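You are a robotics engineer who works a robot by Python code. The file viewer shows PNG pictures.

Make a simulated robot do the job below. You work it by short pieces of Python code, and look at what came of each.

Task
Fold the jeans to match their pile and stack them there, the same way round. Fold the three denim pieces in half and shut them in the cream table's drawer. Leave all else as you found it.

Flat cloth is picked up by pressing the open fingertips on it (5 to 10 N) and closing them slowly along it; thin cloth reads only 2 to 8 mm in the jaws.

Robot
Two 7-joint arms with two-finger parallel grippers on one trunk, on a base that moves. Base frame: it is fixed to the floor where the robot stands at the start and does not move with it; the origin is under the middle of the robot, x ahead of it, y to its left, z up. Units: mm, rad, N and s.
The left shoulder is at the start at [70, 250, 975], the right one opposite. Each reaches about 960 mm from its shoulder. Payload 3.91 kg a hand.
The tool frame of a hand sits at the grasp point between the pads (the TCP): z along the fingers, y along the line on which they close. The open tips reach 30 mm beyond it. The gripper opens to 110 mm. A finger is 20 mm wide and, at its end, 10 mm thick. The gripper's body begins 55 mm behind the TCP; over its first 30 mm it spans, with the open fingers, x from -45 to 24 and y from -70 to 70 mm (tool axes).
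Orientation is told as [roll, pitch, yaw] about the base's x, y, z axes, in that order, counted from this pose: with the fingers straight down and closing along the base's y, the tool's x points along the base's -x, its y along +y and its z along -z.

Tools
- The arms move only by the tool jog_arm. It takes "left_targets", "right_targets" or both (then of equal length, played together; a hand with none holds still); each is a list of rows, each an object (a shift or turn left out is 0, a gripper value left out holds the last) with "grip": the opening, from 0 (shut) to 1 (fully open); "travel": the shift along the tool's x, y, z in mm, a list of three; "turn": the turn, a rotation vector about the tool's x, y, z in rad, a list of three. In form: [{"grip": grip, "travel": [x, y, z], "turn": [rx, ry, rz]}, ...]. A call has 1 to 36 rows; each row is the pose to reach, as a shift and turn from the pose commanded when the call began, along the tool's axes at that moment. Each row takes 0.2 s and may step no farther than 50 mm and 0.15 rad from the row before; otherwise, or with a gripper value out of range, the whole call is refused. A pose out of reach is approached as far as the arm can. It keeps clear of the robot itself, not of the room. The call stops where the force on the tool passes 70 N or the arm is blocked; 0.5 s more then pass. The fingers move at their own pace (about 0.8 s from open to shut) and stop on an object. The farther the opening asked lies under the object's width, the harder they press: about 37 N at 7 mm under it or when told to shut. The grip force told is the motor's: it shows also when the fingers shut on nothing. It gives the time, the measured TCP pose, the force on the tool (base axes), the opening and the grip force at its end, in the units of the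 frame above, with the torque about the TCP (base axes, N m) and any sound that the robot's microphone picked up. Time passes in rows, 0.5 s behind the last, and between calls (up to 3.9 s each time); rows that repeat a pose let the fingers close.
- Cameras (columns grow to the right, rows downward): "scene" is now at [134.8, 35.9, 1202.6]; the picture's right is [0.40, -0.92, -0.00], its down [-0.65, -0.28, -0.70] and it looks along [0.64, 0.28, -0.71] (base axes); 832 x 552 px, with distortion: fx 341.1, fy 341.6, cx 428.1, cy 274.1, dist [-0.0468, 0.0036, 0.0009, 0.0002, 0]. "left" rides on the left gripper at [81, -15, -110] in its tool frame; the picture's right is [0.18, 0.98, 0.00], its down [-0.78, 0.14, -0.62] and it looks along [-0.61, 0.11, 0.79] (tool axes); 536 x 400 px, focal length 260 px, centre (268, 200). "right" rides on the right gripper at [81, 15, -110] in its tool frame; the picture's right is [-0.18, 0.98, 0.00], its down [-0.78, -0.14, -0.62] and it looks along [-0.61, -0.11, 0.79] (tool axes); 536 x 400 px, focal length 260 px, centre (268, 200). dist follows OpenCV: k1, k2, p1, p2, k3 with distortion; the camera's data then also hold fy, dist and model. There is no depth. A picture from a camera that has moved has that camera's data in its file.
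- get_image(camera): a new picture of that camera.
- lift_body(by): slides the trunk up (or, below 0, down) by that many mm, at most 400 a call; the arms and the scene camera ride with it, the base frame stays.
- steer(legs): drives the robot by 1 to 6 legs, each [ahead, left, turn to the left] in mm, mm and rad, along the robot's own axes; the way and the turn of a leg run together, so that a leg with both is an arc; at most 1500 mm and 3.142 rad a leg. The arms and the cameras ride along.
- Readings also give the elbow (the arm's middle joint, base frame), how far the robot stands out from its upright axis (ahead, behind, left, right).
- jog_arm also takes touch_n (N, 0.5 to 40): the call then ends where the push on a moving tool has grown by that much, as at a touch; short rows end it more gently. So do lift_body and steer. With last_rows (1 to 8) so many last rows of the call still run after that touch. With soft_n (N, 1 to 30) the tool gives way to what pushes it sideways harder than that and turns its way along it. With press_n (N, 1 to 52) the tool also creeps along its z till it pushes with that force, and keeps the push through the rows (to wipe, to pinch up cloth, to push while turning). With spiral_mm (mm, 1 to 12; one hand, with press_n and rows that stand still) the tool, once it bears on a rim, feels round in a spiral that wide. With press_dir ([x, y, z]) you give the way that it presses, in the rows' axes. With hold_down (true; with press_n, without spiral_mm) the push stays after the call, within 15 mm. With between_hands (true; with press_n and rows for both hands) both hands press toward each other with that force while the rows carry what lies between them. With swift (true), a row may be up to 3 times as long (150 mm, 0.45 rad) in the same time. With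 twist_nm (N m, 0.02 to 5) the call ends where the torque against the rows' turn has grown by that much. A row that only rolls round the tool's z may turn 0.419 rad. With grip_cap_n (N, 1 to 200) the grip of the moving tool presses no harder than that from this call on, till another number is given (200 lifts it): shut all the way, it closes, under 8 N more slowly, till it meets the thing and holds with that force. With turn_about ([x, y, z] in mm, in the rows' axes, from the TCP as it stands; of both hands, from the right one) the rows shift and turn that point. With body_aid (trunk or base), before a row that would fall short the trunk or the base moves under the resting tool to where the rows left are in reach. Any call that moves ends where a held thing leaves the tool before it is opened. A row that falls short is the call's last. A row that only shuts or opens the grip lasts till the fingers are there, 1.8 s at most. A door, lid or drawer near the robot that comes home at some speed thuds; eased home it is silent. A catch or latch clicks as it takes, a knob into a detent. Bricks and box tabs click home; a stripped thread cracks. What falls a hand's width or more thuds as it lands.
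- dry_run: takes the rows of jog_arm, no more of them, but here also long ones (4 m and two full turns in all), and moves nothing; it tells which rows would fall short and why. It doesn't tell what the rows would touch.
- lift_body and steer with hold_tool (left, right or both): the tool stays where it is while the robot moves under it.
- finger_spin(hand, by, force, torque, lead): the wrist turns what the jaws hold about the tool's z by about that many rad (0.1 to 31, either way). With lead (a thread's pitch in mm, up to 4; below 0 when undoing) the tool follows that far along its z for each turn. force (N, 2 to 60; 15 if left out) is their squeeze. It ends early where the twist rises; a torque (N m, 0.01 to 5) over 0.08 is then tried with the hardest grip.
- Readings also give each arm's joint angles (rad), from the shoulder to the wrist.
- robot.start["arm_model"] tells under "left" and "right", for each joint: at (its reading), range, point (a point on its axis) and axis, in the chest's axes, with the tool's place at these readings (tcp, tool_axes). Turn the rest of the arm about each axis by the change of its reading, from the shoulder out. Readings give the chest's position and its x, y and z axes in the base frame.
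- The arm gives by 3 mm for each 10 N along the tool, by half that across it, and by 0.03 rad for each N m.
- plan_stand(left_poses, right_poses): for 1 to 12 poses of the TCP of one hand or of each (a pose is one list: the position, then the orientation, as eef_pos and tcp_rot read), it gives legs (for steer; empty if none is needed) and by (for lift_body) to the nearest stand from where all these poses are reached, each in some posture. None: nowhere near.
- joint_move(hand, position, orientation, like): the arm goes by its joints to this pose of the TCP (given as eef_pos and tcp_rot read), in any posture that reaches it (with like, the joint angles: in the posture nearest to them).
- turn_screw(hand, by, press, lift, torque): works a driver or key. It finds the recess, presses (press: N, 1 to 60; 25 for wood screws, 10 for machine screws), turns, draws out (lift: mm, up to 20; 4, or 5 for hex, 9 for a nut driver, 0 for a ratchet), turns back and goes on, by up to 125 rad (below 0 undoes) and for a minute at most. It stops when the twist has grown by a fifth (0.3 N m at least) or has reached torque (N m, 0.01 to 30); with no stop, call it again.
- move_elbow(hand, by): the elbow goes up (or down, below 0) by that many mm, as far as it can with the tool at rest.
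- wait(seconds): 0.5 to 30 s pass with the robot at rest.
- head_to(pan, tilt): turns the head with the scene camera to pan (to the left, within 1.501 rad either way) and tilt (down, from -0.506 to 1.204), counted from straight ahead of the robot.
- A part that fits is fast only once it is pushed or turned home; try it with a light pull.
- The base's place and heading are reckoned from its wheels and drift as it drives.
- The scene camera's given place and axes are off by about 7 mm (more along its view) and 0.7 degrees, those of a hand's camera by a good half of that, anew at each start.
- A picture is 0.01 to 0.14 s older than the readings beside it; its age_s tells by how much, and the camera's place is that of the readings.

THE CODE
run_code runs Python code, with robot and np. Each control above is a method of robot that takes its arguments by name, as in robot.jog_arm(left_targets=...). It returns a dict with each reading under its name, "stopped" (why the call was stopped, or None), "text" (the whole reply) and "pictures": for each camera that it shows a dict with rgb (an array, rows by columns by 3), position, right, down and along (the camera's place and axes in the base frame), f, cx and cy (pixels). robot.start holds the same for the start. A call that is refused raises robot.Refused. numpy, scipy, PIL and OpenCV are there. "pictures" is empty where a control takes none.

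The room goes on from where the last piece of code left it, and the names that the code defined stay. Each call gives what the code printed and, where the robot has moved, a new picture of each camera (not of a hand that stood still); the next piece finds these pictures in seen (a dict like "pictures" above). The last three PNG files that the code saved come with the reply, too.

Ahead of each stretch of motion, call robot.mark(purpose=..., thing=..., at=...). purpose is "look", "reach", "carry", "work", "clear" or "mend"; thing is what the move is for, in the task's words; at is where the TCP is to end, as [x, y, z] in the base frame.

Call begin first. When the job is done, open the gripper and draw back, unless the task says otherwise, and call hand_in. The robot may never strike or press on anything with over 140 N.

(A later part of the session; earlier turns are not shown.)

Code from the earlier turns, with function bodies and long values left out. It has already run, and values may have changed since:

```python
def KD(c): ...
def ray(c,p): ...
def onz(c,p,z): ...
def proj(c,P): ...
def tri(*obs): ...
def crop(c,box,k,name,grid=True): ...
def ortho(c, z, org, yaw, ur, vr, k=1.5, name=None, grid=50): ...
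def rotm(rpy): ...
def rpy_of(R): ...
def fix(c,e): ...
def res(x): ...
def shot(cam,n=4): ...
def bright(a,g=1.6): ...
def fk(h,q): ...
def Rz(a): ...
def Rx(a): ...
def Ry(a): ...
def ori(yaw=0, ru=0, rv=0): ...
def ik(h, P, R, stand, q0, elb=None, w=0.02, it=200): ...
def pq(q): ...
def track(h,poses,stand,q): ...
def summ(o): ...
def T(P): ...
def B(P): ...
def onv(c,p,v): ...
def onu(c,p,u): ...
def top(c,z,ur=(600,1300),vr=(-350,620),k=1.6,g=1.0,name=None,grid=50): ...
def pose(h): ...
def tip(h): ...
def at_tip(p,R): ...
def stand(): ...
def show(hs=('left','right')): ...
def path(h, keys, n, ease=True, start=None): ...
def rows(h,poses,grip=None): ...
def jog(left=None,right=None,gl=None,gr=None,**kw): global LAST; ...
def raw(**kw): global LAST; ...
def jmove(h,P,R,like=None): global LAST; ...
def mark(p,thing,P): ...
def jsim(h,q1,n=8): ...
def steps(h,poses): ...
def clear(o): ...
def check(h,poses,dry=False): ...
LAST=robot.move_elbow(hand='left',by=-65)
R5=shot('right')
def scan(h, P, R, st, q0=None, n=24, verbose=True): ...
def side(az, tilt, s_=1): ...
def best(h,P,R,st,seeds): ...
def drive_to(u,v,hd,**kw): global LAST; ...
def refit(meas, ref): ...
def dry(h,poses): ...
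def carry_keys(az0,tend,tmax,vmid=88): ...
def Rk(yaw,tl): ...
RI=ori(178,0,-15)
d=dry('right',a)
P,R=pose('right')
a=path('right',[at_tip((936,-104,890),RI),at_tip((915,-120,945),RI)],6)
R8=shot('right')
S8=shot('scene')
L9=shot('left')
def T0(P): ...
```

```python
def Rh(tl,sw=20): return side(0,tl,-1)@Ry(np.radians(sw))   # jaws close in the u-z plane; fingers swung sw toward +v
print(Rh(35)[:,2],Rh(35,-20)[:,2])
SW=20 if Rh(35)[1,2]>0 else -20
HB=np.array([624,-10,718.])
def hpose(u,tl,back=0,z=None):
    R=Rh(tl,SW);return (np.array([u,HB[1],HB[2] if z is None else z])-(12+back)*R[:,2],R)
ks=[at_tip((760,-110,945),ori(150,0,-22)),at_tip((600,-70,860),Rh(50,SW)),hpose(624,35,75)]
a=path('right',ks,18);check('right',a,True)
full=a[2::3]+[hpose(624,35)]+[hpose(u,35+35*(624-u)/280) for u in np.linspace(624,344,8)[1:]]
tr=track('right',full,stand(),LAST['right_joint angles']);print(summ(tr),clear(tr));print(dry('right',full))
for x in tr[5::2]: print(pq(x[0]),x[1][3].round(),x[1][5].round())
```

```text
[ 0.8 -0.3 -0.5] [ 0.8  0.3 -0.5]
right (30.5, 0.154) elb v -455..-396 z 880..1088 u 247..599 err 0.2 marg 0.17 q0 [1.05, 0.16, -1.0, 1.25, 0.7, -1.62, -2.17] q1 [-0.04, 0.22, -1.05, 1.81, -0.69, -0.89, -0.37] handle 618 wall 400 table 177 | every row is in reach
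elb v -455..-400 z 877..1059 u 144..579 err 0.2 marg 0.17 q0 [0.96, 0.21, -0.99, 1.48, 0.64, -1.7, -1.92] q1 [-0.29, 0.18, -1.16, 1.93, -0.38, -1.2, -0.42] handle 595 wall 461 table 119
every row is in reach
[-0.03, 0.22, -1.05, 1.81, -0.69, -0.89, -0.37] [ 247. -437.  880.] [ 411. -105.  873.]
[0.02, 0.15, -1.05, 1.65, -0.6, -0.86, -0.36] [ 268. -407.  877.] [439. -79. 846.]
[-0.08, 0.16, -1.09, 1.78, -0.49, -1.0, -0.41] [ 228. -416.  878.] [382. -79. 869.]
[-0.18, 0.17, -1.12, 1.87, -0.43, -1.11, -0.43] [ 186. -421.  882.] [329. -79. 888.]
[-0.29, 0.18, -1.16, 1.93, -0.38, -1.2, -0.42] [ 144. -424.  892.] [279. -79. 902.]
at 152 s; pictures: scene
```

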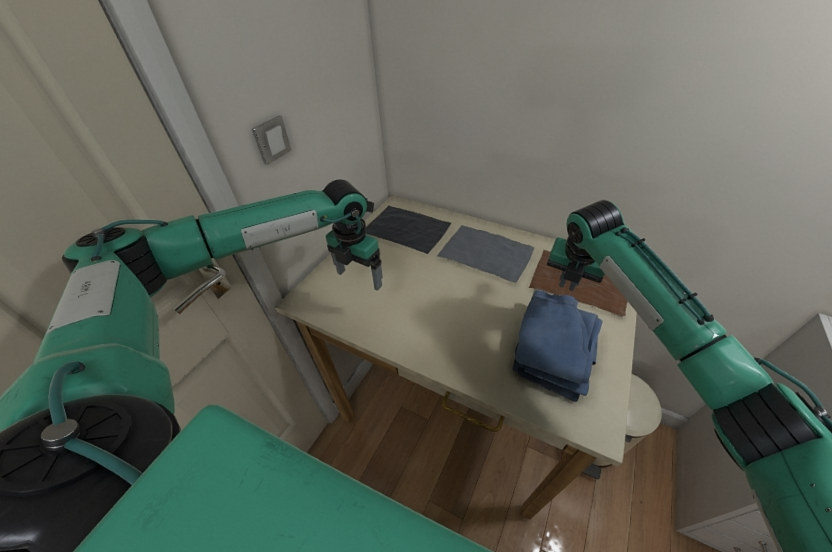

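```python
SW=-15
ks=[at_tip((760,-110,945),ori(150,0,-22)),at_tip((600,-70,860),Rh(50,SW)),hpose(624,35,70)]
a=path('right',ks,20);print(steps('right',a));d=dry('right',a);print(d)
if d.startswith('every'):
    mark('reach',"cream table's drawer",hpose(624,35)[0])
    jog(right=a,gr=list(np.linspace(16,40,8))+[40]*12)
    R9=shot('right');S9=shot('scene');crop(bright(R9['rgb'],1.4),(100,0,476,260),4,'a.png');crop(bright(S9['rgb'],2.2),(380,350,580,470),7,'b.png')
```

```text
(27.7, 0.139)
every row is in reach
t 157.3 stopped: None
right tcp [558.5 -31.7 765.9] tip [582.1 -24.  749.1] z [0.79, 0.26, -0.56] F [0.4 0.1 0.4] w 39.8 gf 0.0 elb [ 271.  -426.1  880. ] q [0.04, 0.2, -1.15, 1.77, -0.73, -1.04, -0.27]
["right joints allow a turn about the tool's z of: [1.745, -4.014]"]
at 157 s; pictures: scene, right, a.png, b.png
```

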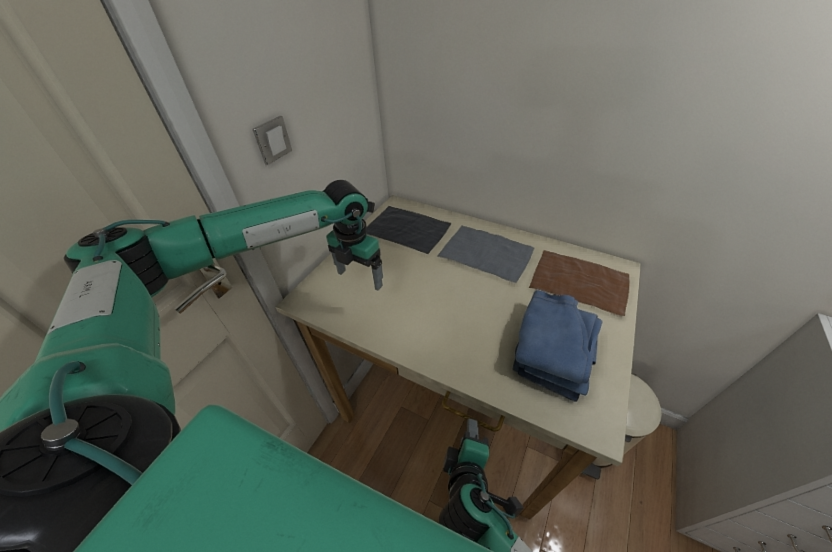

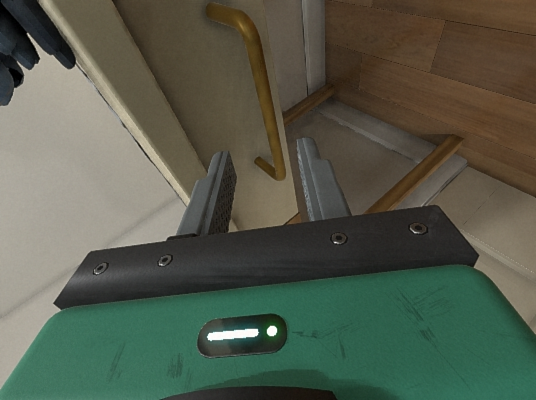

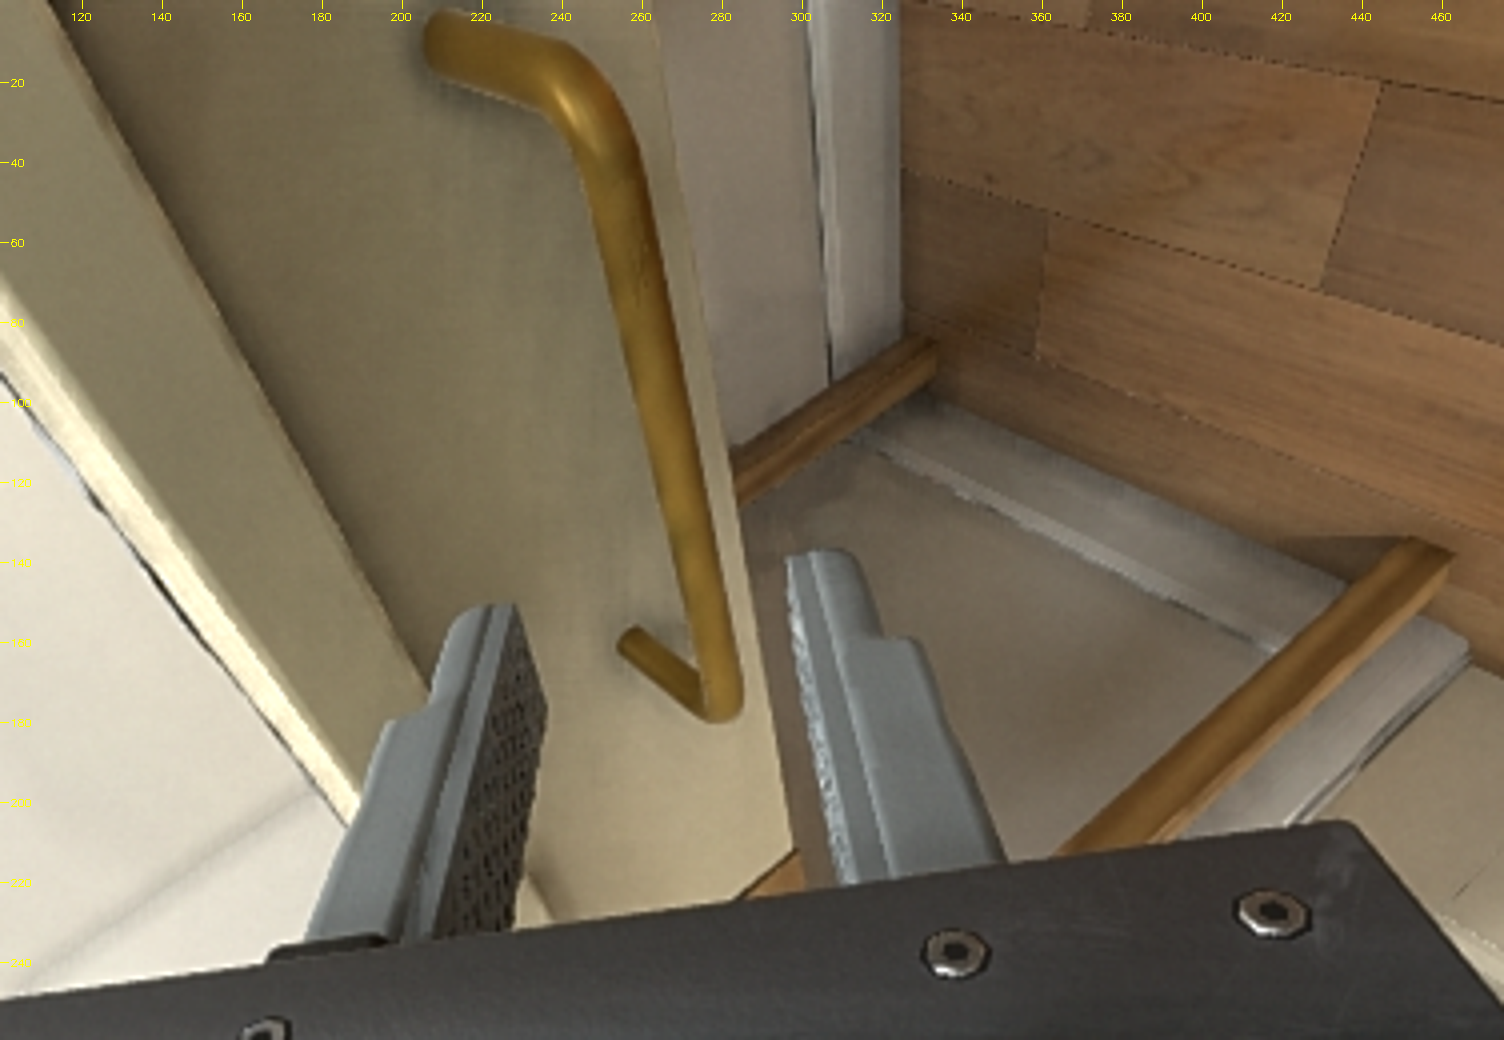

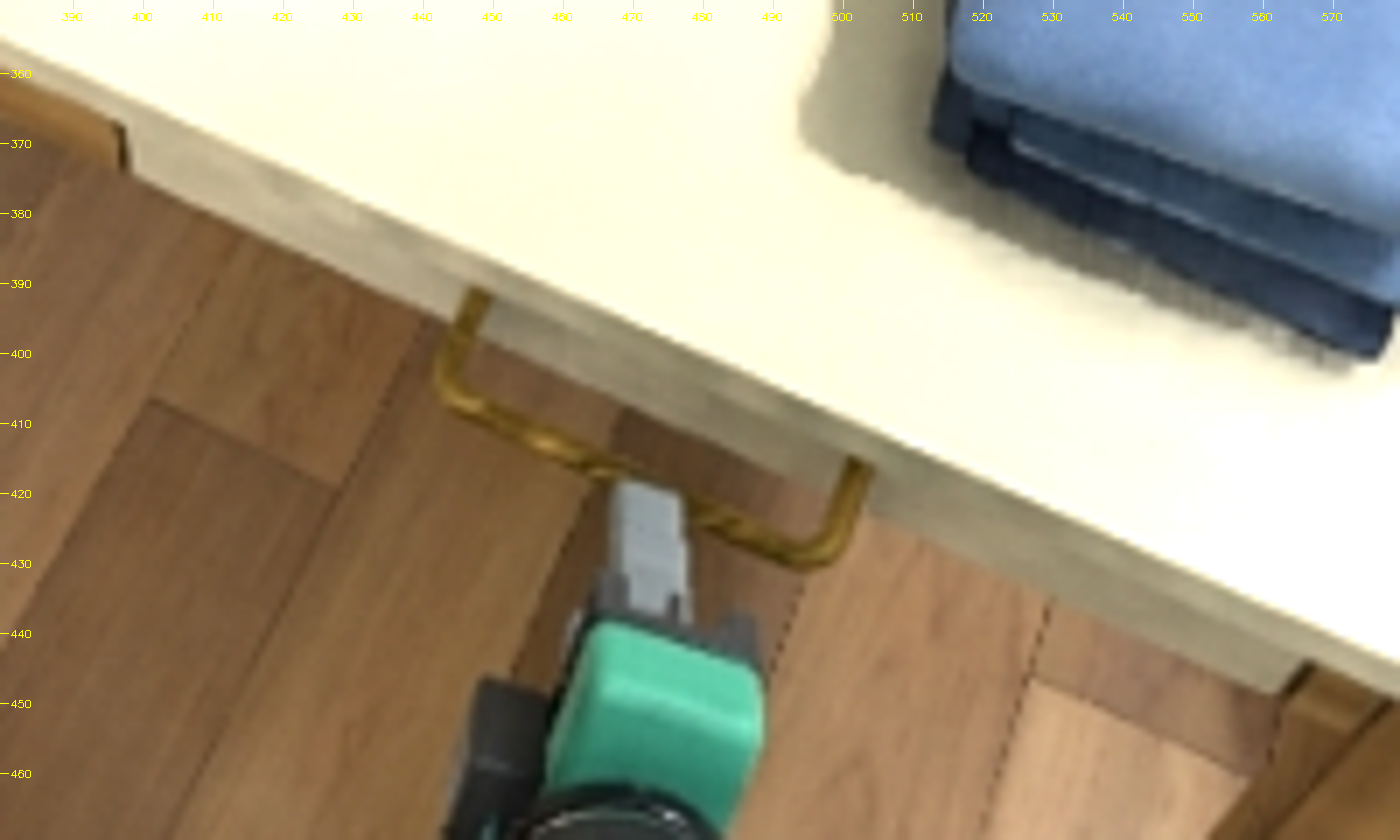

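```python
import inspect
show()
S=shot('scene'); Rr=shot('right')
from PIL import Image
Image.fromarray(np.clip(S['rgb'],0,255).astype(np.uint8)).save('s.png')
Image.fromarray(np.clip(Rr['rgb'],0,255).astype(np.uint8)).save('r.png')
print(hpose(624,35), hpose(424,55))
```

```text
t 157.3 stopped: None
left tcp [729.4 338.1 958.9] tip [729.3 338.3 928.9] z [-0.0, 0.01, -1.0] F [0.6 0.2 0.3] w 100.0 gf 0.1 elb [ 391.   484.5 1196. ] q [1.15, 1.09, -1.31, 1.62, -1.78, 1.47, 0.44]
right tcp [558.5 -31.7 765.9] tip [582.1 -24.  749.1] z [0.79, 0.26, -0.56] F [0.4 0.1 0.4] w 39.8 gf 0.0 elb [ 271.  -426.1  880. ] q [0.04, 0.2, -1.15, 1.77, -0.73, -1.04, -0.27]
["right joints allow a turn about the tool's z of: [1.745, -4.014]"]
(array([614.5, -13.1, 724.6]), array([[ 0.2, -0.6,  0.8],
       [-1. ,  0. ,  0.3],
       [-0.1, -0.8, -0.6]])) (array([417.4, -13.1, 727.5]), array([[ 0.1, -0.8,  0.6],
       [-1. ,  0. ,  0.3],
       [-0.2, -0.6, -0.8]]))
at 157 s; pictures: s.png, r.png
```

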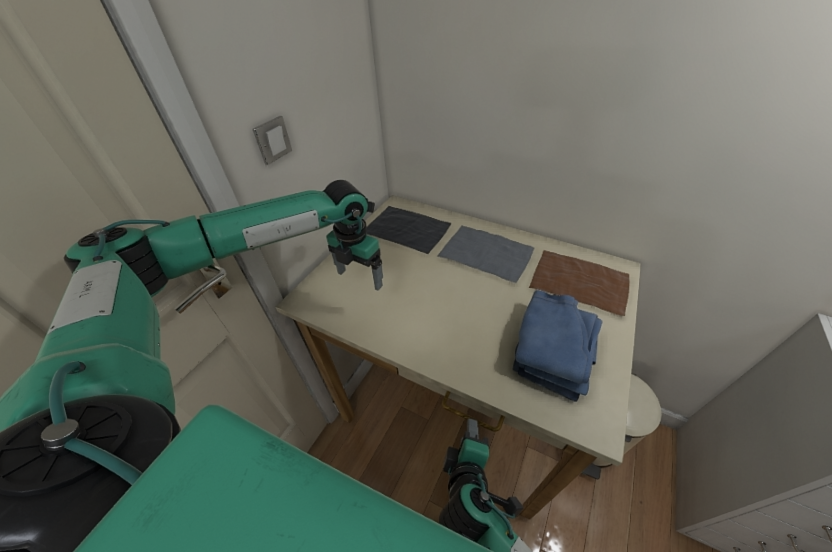

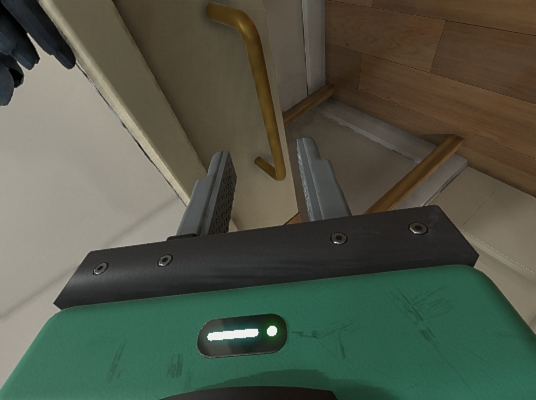

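```python
for pr,ps in (((245,22),(444,405)),((279,175),(496,428))):
    print(tri((Rr,pr),(S,ps)))
    x=tri((Rr,pr),(S,ps))
    try: print(T(x[0] if isinstance(x,tuple) else x))
    except Exception as e: print(e)
crop(Rr,(150,0,400,250),3,'rc.png')
crop(S,(380,350,560,480),5,'sc.png')
```

```text
(array([624.9, 209.3, 687.4]), [66.7, 66.7])
[659.2   0.  687.4]
(array([564.4, 128.7, 769.8]), [29.7, 29.7])
[577.1 -58.3 769.8]
at 157 s; pictures: rc.png, sc.png
```

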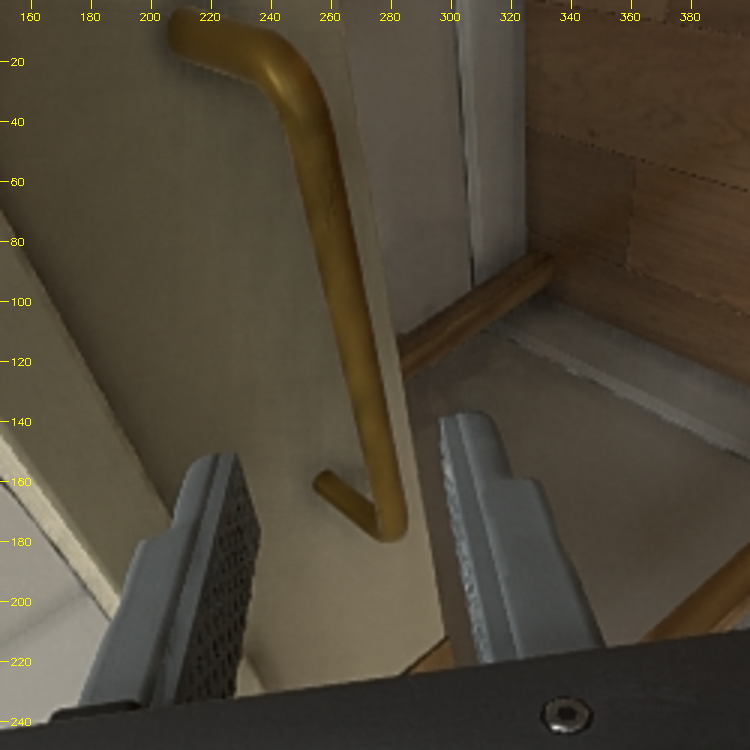

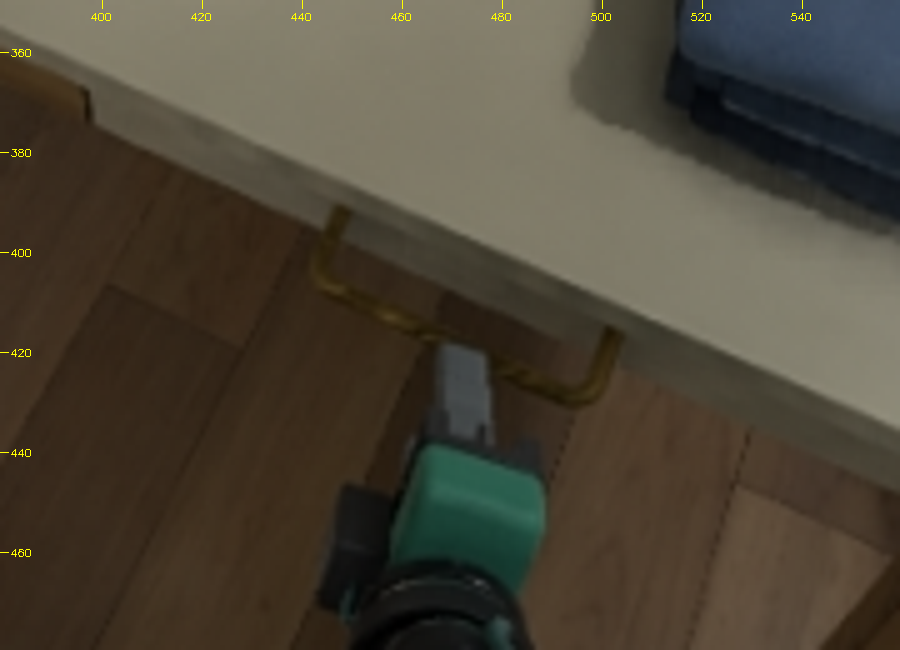

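```python
for pr,ps in (((247,22),(495,429)),((280,175),(444,405))):
    x=tri((Rr,pr),(S,ps)); print(T(x[0]),x[1])
P0,R0=hpose(624,35); print(np.round(R0,3), P0, P0+30*R0[:,2])
```

```text
[629.  -75.8 712.9] [5.7, 5.7]
[629.9  57.7 711.3] [2.7, 2.7]
[[ 0.2 -0.6  0.8]
 [-1.   0.   0.3]
 [-0.1 -0.8 -0.6]] [614.5 -13.1 724.6] [638.2  -5.3 708. ]
at 157 s; pictures: none, as the robot has not moved
```

```python
mark('reach',"cream table's drawer",hpose(625,35,-3,717)[0])
ps=path('right',[hpose(625,35,-3,717)],5)
print(steps('right',ps))
jog(right=ps,gr=[40,40,38,35,32])
show(('right',))
```

```text
(18.9, 0.002)
t 159.5 stopped: None
right tcp [617.  -12.2 722.1] tip [640.7  -4.3 705.5] z [0.79, 0.26, -0.55] F [0.3 0.1 0.5] w 31.8 gf 0.1 elb [ 307.  -395.6  880. ] q [0.13, 0.12, -1.11, 1.53, -0.71, -0.9, -0.22]
["right joints allow a turn about the tool's z of: [1.571, -4.014]"]
t 159.5 stopped: None
right tcp [617.  -12.2 722.1] tip [640.7  -4.3 705.5] z [0.79, 0.26, -0.55] F [0.3 0.1 0.5] w 31.8 gf 0.1 elb [ 307.  -395.6  880. ] q [0.13, 0.12, -1.11, 1.53, -0.71, -0.9, -0.22]
["right joints allow a turn about the tool's z of: [1.571, -4.014]"]
at 160 s; pictures: scene, right
```

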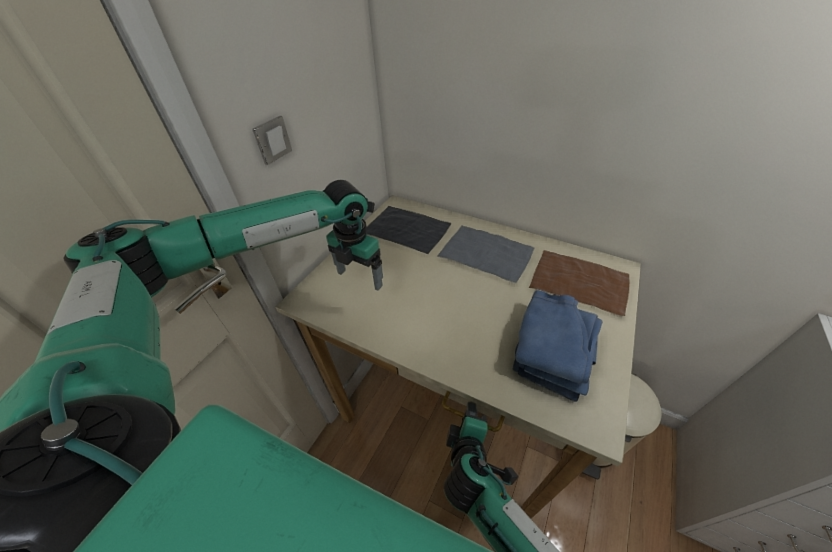

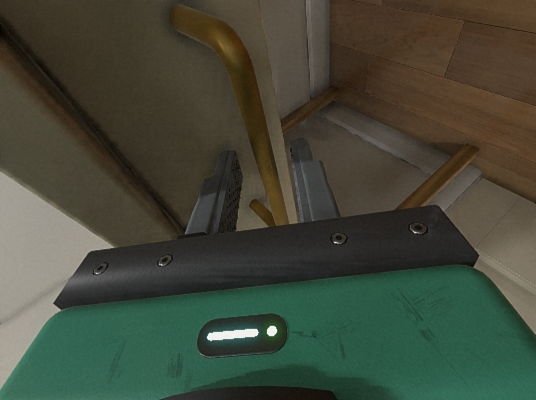

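```python
R10=shot('right')
crop(R10,(150,0,400,250),3,'rc.png')
def plane_of(c,p1,p2):
    def ray(p):
        d=np.array(c['along'])+np.array(c['right'])*(p[0]-c['cx'])/c['f']+np.array(c['down'])*(p[1]-c['cy'])/c['f']
        return d/np.linalg.norm(d)
    n=np.cross(ray(p1),ray(p2)); n/=np.linalg.norm(n)
    return n,np.array(c['position'])
def centre(c,row,x0,x1):
    im=np.array(c['rgb'],float)[row,x0:x1]
    s=(im[:,0]-im[:,2])/(im.sum(1)+1)
    m=s>0.22
    xs=np.where(m)[0]+x0
    return xs.mean(),len(xs)
for c,rws in ((Rr,(60,90,120,150)),(R10,(80,110,140,170,200))):
    print([ (r,centre(c,r,230,295)) for r in rws])
```

```text
[(60, (np.float64(256.5), 16)), (90, (np.float64(263.5), 14)), (120, (np.float64(278.3478260869565), 23)), (150, (np.float64(276.0), 11))]
[(80, (np.float64(243.5), 26)), (110, (np.float64(251.0), 23)), (140, (np.float64(259.5), 20)), (170, (np.float64(267.5), 18)), (200, (np.float64(267.4761904761905), 21))]
at 160 s; pictures: rc.png
```

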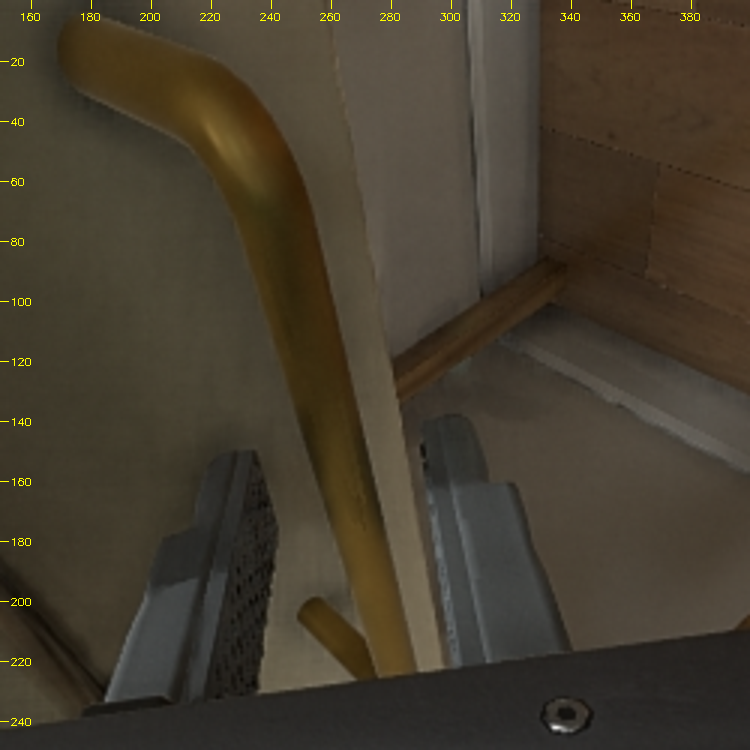

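```python
raw(right_targets=[dict(grip=0.0)])
mark('work',"cream table's drawer",hpose(425,56,-3,717)[0])
n=14
s=0.5-0.5*np.cos(np.pi*np.arange(1,n+1)/n)
ps=[hpose(625-200*a,35+21*a**1.5,-3,717) for a in s]
print(steps('right',ps)); dry('right',ps)
```

```text
t 160.3 stopped: None
right tcp [616.  -11.4 720.5] tip [639.6  -3.5 703.7] z [0.79, 0.26, -0.56] F [-2.1  1.4  0.4] w 9.6 gf 37.4 elb [ 308.4 -395.   879.9] q [0.13, 0.12, -1.11, 1.53, -0.7, -0.91, -0.22]
["right joints allow a turn about the tool's z of: [1.571, -4.014]"]
(22.0, 0.047)
at 160 s; pictures: scene, right
```

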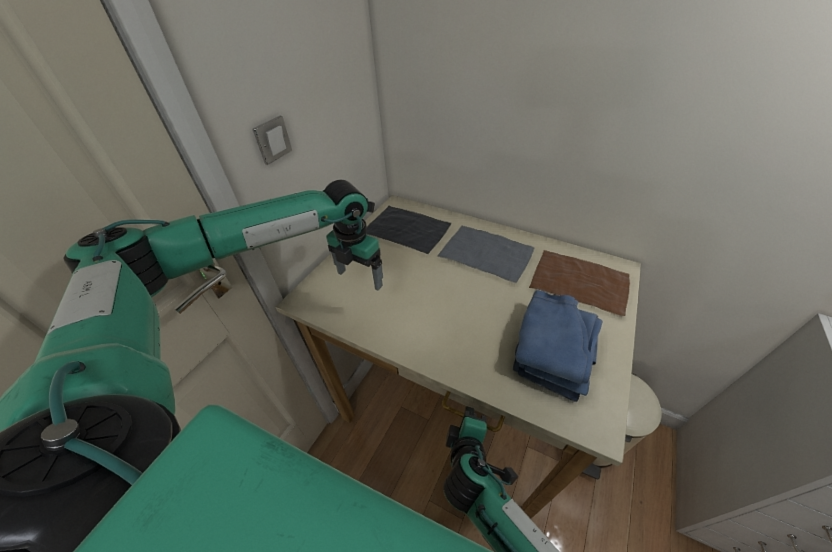

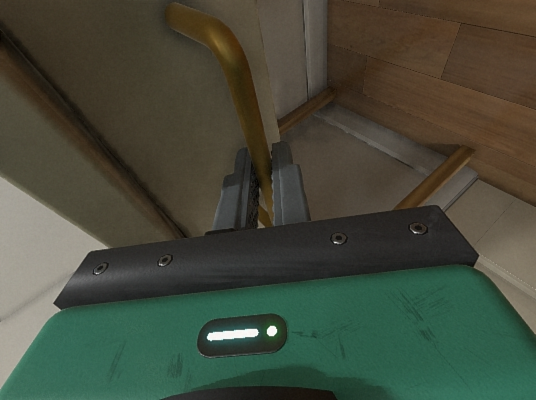

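```python
d=dry('right',ps); print(d if isinstance(d,str) else str(d)[:300])
ps=[hpose(625-200*a,35+21*a**1.5,-3,715.5) for a in s]
jog(right=ps)
```

```text
every row is in reach
t 163.4 stopped: None
right tcp [429.4 -11.3 722.8] tip [446.   -3.8 699. ] z [0.55, 0.25, -0.79] F [14.8  2.3 -0.7] w 9.6 gf 36.5 elb [ 203.1 -411.8  880.2] q [-0.13, 0.15, -1.2, 1.8, -0.57, -1.18, -0.32]
["right joints allow a turn about the tool's z of: [1.396, -4.189]"]
at 163 s; pictures: scene, right
```

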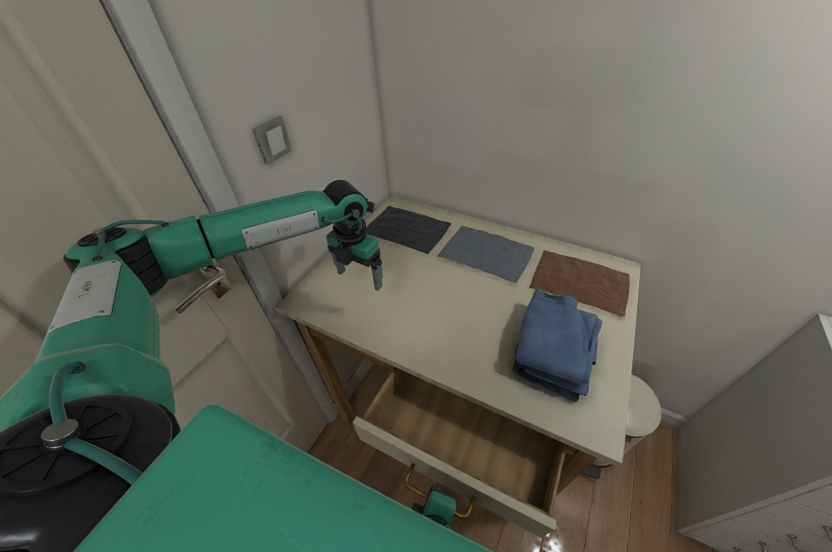

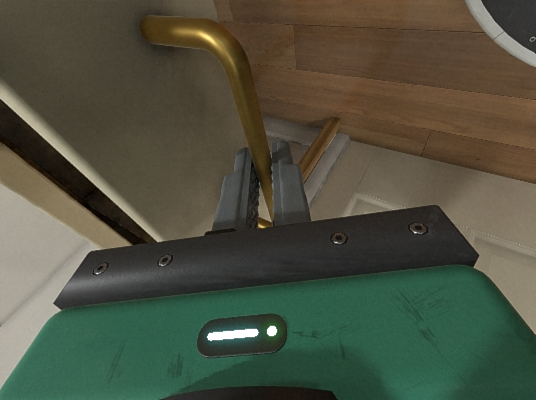

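```python
S=shot('scene')
crop(bright(S['rgb'],1.8),(330,340,620,552),4,'sc.png')
top(S,768,(350,750),(-300,300),2.0,1.8,'t1.png')
print(stand())
```

```text
(np.float64(161.48909369492006), np.float64(-121.55670545022915), np.float64(0.0478144068516948), np.float64(1275.3))
at 163 s; pictures: sc.png, t1.png
```

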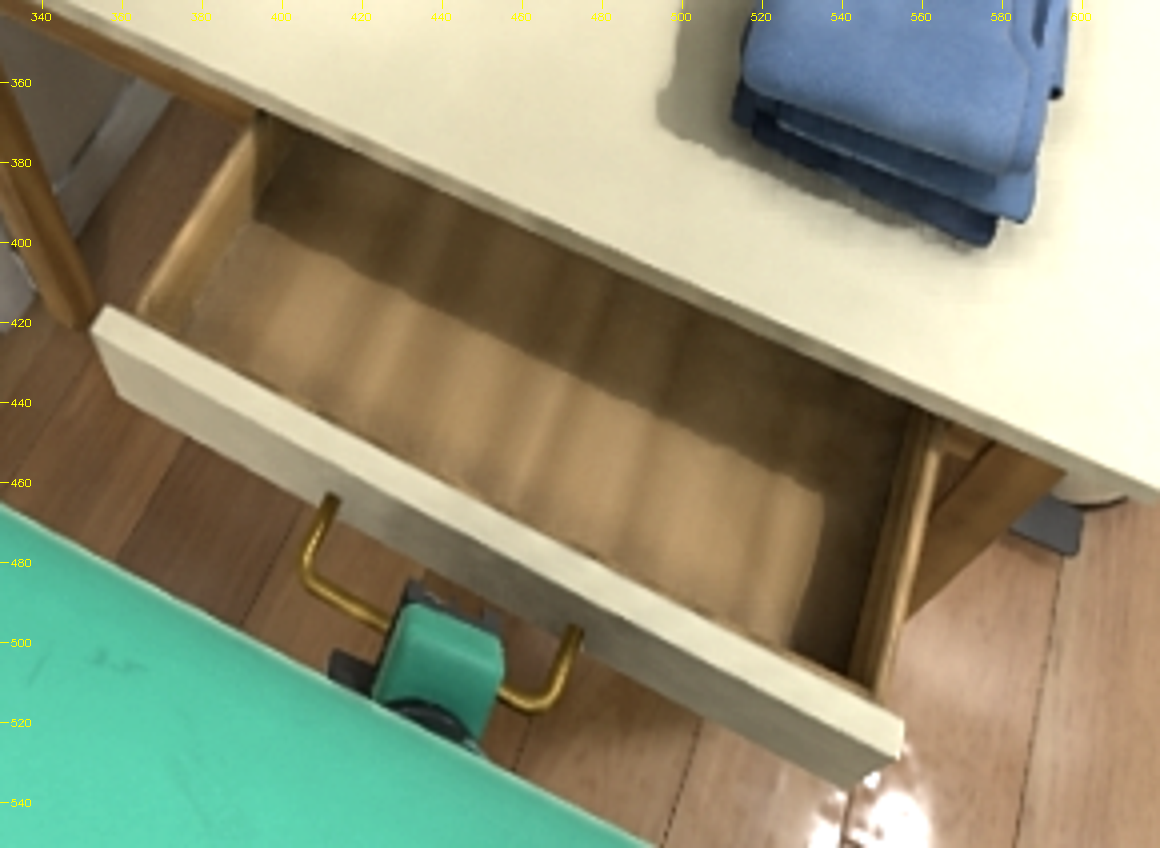

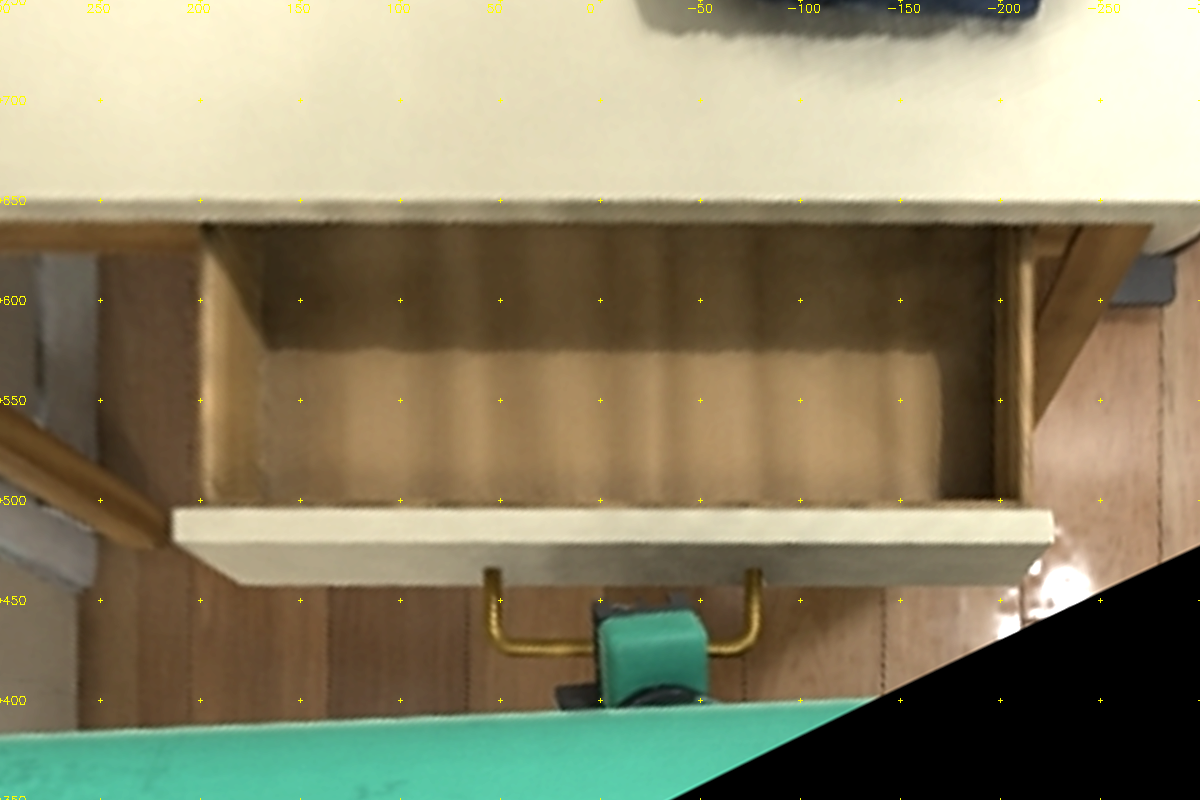

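```python
P,Rn=pose('right'); print(P, hpose(425,56,-3,715.5)[0])
mark('work',"cream table's drawer",hpose(337,66,-3,714.5)[0])
n=6
ps=[hpose(434-97*a,56+10*a,-3,714.5) for a in np.arange(1,n+1)/n]
print(steps('right',ps)); print(dry('right',ps))
jog(right=ps,touch_n=18)
print(LAST['text'][:600])
```

```text
[429.4 -11.3 722.8] [420.1 -12.3 722.7]
(16.2, 0.048)
every row is in reach
t 167.7 stopped: None
right tcp [332.3 -11.5 724.1] tip [344.2  -3.6 697.7] z [0.4, 0.26, -0.88] F [14.9  1.   2.2] w 9.8 gf 37.1 elb [ 153.3 -420.1  889.1] q [-0.25, 0.17, -1.25, 1.87, -0.52, -1.25, -0.3]
["right joints allow a turn about the tool's z of: [0.873, -4.189]"]
clock: 167.7
left_eef_pos: [588.8, 553.0, 958.8]
left_tcp_rot: [-0.007, -0.005, -2.864]
left_force: [0.2, 0.2, 0.1]
left_ft_torque: [-0.02, 0.03, 0.0]
left_grip_width: 100.0
left_grip_force: 0.1
left_joint angles: [1.147, 1.087, -1.314, 1.625, -1.778, 1.466, 0.443]
left_elbow: [222.0, 589.0, 1197.1]
right_eef_pos: [317.0, 98.7, 724.1]
right_tcp_rot: [-0.44, -0.241, 1.996]
right_force: [13.9, 5.5, 2.2]
right_ft_torque: [-0.41, -0.33, 0.56]
right_grip_width: 9.8
right_grip_force: 37.1
right_joint angles: [-0.253, 0.166, -1.251, 1.869, -0.522, -1.251, -0.304]
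right_elbow: [271.1, -345.0, 889.1]
r
at 168 s; pictures: scene, right
```

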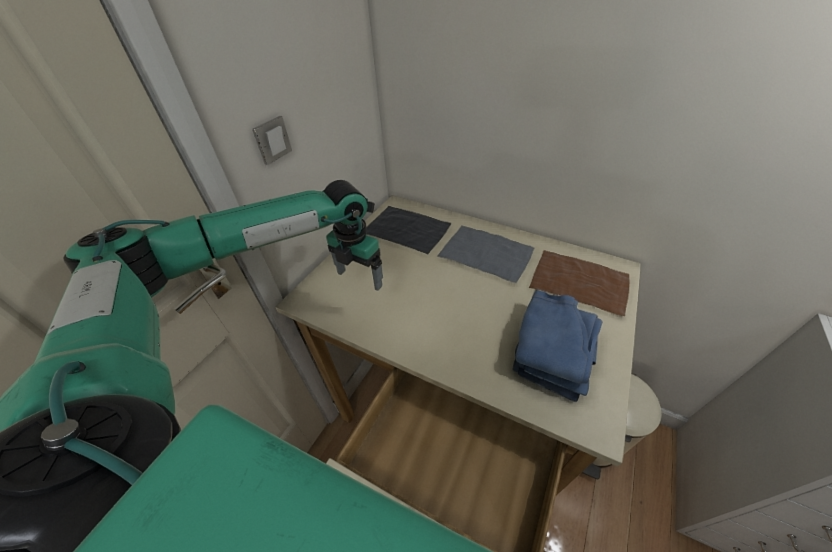

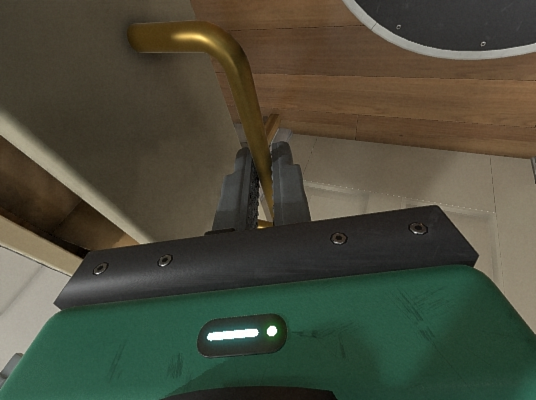

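```python
S=shot('scene'); R11=shot('right')
top(S,768,(350,750),(-300,300),2.0,1.8,'t1.png')
print('cam',T(np.array(S['position'])))
print([k for k in LAST.keys()])
print({k:LAST[k] for k in LAST if 'chest' in k or 'stand' in k or 'base' in k})
am=robot.start['arm_model']['right']; print(am)
import dis
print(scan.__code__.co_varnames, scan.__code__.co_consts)
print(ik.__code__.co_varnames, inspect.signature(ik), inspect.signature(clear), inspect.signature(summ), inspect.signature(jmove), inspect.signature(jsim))
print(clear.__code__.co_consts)
```

```text
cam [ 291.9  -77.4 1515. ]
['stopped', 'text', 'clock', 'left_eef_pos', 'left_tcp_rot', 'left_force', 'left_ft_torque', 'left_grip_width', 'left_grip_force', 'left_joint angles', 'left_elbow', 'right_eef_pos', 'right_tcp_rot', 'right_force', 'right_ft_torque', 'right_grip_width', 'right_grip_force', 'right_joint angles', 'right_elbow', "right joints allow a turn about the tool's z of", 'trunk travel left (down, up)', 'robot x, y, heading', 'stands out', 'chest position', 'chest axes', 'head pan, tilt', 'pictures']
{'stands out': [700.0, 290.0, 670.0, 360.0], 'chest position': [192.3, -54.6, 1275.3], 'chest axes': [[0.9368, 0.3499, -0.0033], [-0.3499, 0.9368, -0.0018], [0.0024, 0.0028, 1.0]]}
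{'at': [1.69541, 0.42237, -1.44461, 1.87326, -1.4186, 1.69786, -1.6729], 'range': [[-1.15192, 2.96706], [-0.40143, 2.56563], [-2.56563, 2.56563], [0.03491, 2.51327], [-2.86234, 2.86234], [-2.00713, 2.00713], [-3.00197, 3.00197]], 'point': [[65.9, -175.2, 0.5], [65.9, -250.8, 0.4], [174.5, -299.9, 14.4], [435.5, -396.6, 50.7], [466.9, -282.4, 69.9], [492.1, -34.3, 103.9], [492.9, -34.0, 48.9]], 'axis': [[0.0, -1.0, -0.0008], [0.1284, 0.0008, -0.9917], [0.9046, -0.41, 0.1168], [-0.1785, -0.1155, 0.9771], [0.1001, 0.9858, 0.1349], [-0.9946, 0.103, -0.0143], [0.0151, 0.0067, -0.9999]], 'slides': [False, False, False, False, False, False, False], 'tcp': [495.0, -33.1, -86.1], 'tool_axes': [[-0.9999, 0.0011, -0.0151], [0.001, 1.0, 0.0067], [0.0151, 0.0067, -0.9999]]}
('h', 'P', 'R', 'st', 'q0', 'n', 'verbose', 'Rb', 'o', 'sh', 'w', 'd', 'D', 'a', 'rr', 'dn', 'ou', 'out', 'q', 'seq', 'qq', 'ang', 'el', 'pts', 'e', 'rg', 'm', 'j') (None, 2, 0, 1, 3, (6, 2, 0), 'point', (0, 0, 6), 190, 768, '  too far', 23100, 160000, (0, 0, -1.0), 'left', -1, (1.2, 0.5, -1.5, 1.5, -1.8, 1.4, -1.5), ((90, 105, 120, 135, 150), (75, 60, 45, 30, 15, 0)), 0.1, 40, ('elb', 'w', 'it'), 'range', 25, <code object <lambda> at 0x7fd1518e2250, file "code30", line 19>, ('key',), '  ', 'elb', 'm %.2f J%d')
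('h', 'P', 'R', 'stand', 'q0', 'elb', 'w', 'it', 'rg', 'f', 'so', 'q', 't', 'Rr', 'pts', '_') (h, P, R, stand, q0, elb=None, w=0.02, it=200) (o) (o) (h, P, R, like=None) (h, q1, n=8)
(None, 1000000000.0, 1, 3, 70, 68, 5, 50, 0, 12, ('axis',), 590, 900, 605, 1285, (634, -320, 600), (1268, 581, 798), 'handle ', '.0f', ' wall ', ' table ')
at 168 s; pictures: t1.png
```

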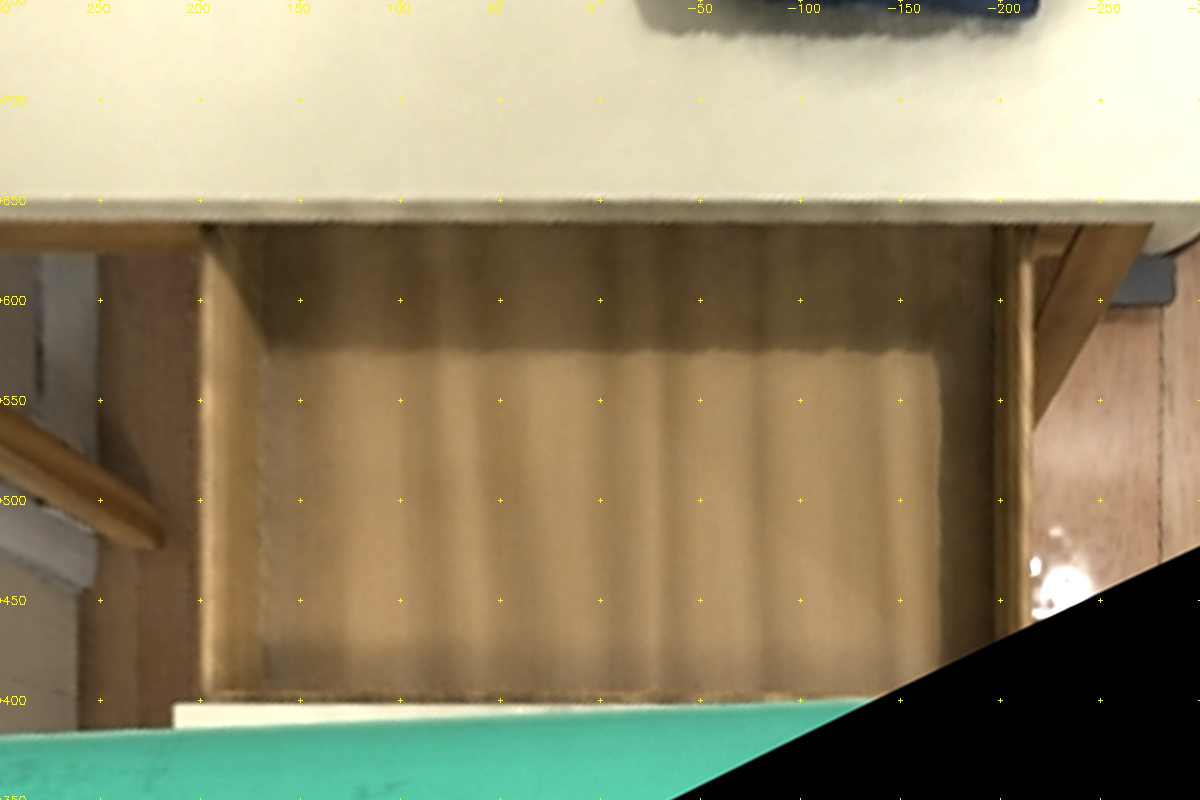

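```python
from scipy.spatial.transform import Rotation as Ro
def Rz(a): return Ro.from_rotvec([0,0,a]).as_matrix()
def Ru(a): return Ro.from_rotvec([np.radians(a),0,0]).as_matrix()
def relpose(P,R,st_to,st_now):
    # pose to take now so that after driving to st_to it is (P,R)
    d=Rz(st_now[2]-st_to[2])
    return (np.array([st_now[0],st_now[1],0])+d@(np.array(P)-np.array([st_to[0],st_to[1],0])), d@R)
FS=(315,-20,0.0,1275); KS=(165,-90,0.0,1275)
RP=ori(180,0,-15); print(RP)
for h,p in (('left',(1106,422,802)),('left',(1106,132,802)),('right',(1104,-160,802))):
    print(h,p); scan(h,*at_tip(p,RP),FS,q0=np.array(LAST[h+'_joint angles']))
sn=stand()
Lk=relpose(*at_tip((1100,422,900),RP),FS,sn); Rk=relpose(*at_tip((1100,-160,945),RP),FS,sn)
print(Lk[0],Rk[0])
P,Rn=pose('right')
k1=(P-58*Rn[:,2],Rn)
keys=[k1,at_tip((420,-90,865),ori(105,0,-18)),at_tip((680,-230,945),ori(145,0,-15)),Rk]
pr=path('right',keys,24); pl=path('left',[Lk],24)
print(steps('right',pr),steps('left',pl))
check('right',pr,dry=True); check('left',pl,dry=True)
```

```text
[[ 1.  -0.   0.3]
 [-0.  -1.   0. ]
 [ 0.3 -0.  -1. ]]
left (1106, 422, 802)
   15 [0.84, 0.3, -0.06, 0.72, -2.85, 1.32, -0.19] elb [ 686.  349. 1037.] m 0.02 J5 handle 168 wall 133 table 171
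   30 [0.86, 0.39, -0.31, 0.72, -2.63, 1.28, -0.1] elb [ 682.  377. 1048.] m 0.24 J5 handle 144 wall 130 table 173
   45 [0.9, 0.47, -0.58, 0.72, -2.41, 1.23, -0.02] elb [ 682.  402. 1065.] m 0.45 J5 handle 128 wall 119 table 173
   60 [0.97, 0.53, -0.86, 0.72, -2.19, 1.16, 0.05] elb [ 685.  422. 1088.] m 0.67 J5 handle 123 wall 100 table 173
   75 [1.05, 0.58, -1.15, 0.72, -1.97, 1.07, 0.1] elb [ 691.  436. 1114.] m 0.68 J4 handle 129 wall 86 table 173
   90 [1.16, 0.61, -1.45, 0.72, -1.74, 0.98, 0.13] elb [ 700.  443. 1143.] m 0.68 J4 handle 146 wall 79 table 173
   105 [1.26, 0.6, -1.76, 0.72, -1.5, 0.89, 0.14] elb [ 711.  442. 1171.] m 0.68 J4 handle 170 wall 80 table 173
   120 [1.36, 0.57, -2.06, 0.72, -1.24, 0.79, 0.11] elb [ 724.  433. 1197.] m 0.51 J3 handle 197 wall 89 table 173
   135 [1.45, 0.52, -2.35, 0.72, -0.95, 0.71, 0.05] elb [ 737.  418. 1220.] m 0.22 J3 handle 223 wall 104 table 173
   150 [1.49, 0.47, -2.56, 0.72, -0.71, 0.66, -0.03] elb [ 747.  403. 1233.] m 0.01 J3 handle 242 wall 119 table 173
left (1106, 132, 802)
   15 [0.83, 0.05, -0.47, 0.86, -2.85, 1.37, 0.32] elb [ 695.  241. 1020.] m 0.01 J5 handle 255 wall 186 table 154
   30 [0.85, 0.09, -0.59, 0.86, -2.75, 1.36, 0.38] elb [ 700.  256. 1027.] m 0.11 J5 handle 245 wall 186 table 161
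   45 [0.92, 0.17, -0.83, 0.86, -2.54, 1.3, 0.48] elb [ 713.  284. 1048.] m 0.32 J5 handle 231 wall 186 table 173
   60 [1.01, 0.23, -1.09, 0.86, -2.33, 1.23, 0.57] elb [ 726.  305. 1076.] m 0.53 J5 handle 226 wall 186 table 173
   75 [1.11, 0.26, -1.36, 0.86, -2.12, 1.14, 0.64] elb [ 740.  317. 1108.] m 0.67 J2 handle 231 wall 186 table 173
   90 [1.22, 0.27, -1.62, 0.86, -1.91, 1.04, 0.7] elb [ 754.  320. 1142.] m 0.67 J2 handle 246 wall 186 table 173
   105 [1.33, 0.25, -1.89, 0.86, -1.69, 0.93, 0.73] elb [ 766.  313. 1177.] m 0.66 J2 handle 267 wall 186 table 173
   120 [1.42, 0.21, -2.15, 0.86, -1.46, 0.81, 0.73] elb [ 776.  297. 1209.] m 0.41 J3 handle 290 wall 186 table 173
   135 [1.5, 0.14, -2.41, 0.86, -1.19, 0.7, 0.69] elb [ 783.  274. 1236.] m 0.16 J3 handle 312 wall 186 table 173
   150 [1.54, 0.09, -2.56, 0.86, -1.01, 0.64, 0.64] elb [ 786.  256. 1250.] m 0.01 J3 handle 324 wall 186 table 173
right (1104, -160, 802)
   0 [0.78, -0.11, -0.12, 0.86, -0.04, -1.4, -2.98] elb [ 682. -220. 1009.] m 0.03 J7 handle 710 wall 188 table 143
   15 [0.81, -0.01, -0.35, 0.86, 0.17, -1.39, -2.86] elb [ 689. -257. 1013.] m 0.14 J7 handle 743 wall 188 table 147
   30 [0.85, 0.08, -0.6, 0.86, 0.39, -1.36, -2.75] elb [ 700. -290. 1027.] m 0.25 J7 handle 768 wall 188 table 161
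   45 [0.92, 0.16, -0.84, 0.86, 0.6, -1.31, -2.65] elb [ 713. -318. 1048.] m 0.35 J7 handle 785 wall 188 table 173
   60 [1.01, 0.22, -1.1, 0.86, 0.81, -1.23, -2.56] elb [ 727. -338. 1076.] m 0.45 J7 handle 789 wall 188 table 173
   75 [1.11, 0.25, -1.36, 0.87, 1.01, -1.14, -2.48] elb [ 741. -350. 1107.] m 0.52 J7 handle 790 wall 188 table 173
   90 [1.22, 0.26, -1.63, 0.87, 1.22, -1.04, -2.43] elb [ 755. -353. 1142.] m 0.58 J7 handle 790 wall 188 table 173
   105 [1.33, 0.24, -1.9, 0.87, 1.44, -0.93, -2.39] elb [ 767. -346. 1177.] m 0.61 J7 handle 790 wall 188 table 173
   120 [1.43, 0.2, -2.16, 0.87, 1.68, -0.82, -2.39] elb [ 777. -330. 1209.] m 0.41 J3 handle 790 wall 188 table 173
   135 [1.51, 0.13, -2.41, 0.86, 1.94, -0.71, -2.43] elb [ 784. -306. 1237.] m 0.16 J3 handle 790 wall 188 table 173
   150 [1.54, 0.08, -2.56, 0.86, 2.12, -0.65, -2.48] elb [ 786. -288. 1250.] m 0.01 J3 handle 789 wall 188 table 173
[916.1 356.9 929. ] [ 943.9 -224.5  974. ]
(45.5, 0.095) (9.9, 0.014)
right (45.5, 0.095) elb v -429..-204 z 878..1033 u 135..555 err 14.4 marg 0.00 q0 [-0.28, 0.18, -1.26, 1.94, -0.54, -1.31, -0.32] q1 [0.86, -0.13, -0.09, 1.12, -0.06, -1.73, -3.0] handle 597 wall 340 table 166 | right hand would fall short: row 6, 7, 8, 9, 10, 11, 12, 13, 14, 15, 16, 17, 18, 19, 20, 21, 22, 23, 24 (row 6: the arm would meet the robot's body; short by 8.0 mm and 0.017 rad; another posture of the arm reaches the last pose; with body_aid the robot looks for a place from which the rows are in reach)
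left (9.9, 0.014) elb v 397..484 z 1169..1197 u 396..502 err 0.1 marg 0.54 q0 [1.15, 1.07, -1.31, 1.6, -1.78, 1.47, 0.43] q1 [1.2, 0.72, -1.28, 0.96, -1.88, 1.19, 0.23] handle 121 wall 53 table 271 | every row is in reach
at 168 s; pictures: scene
```

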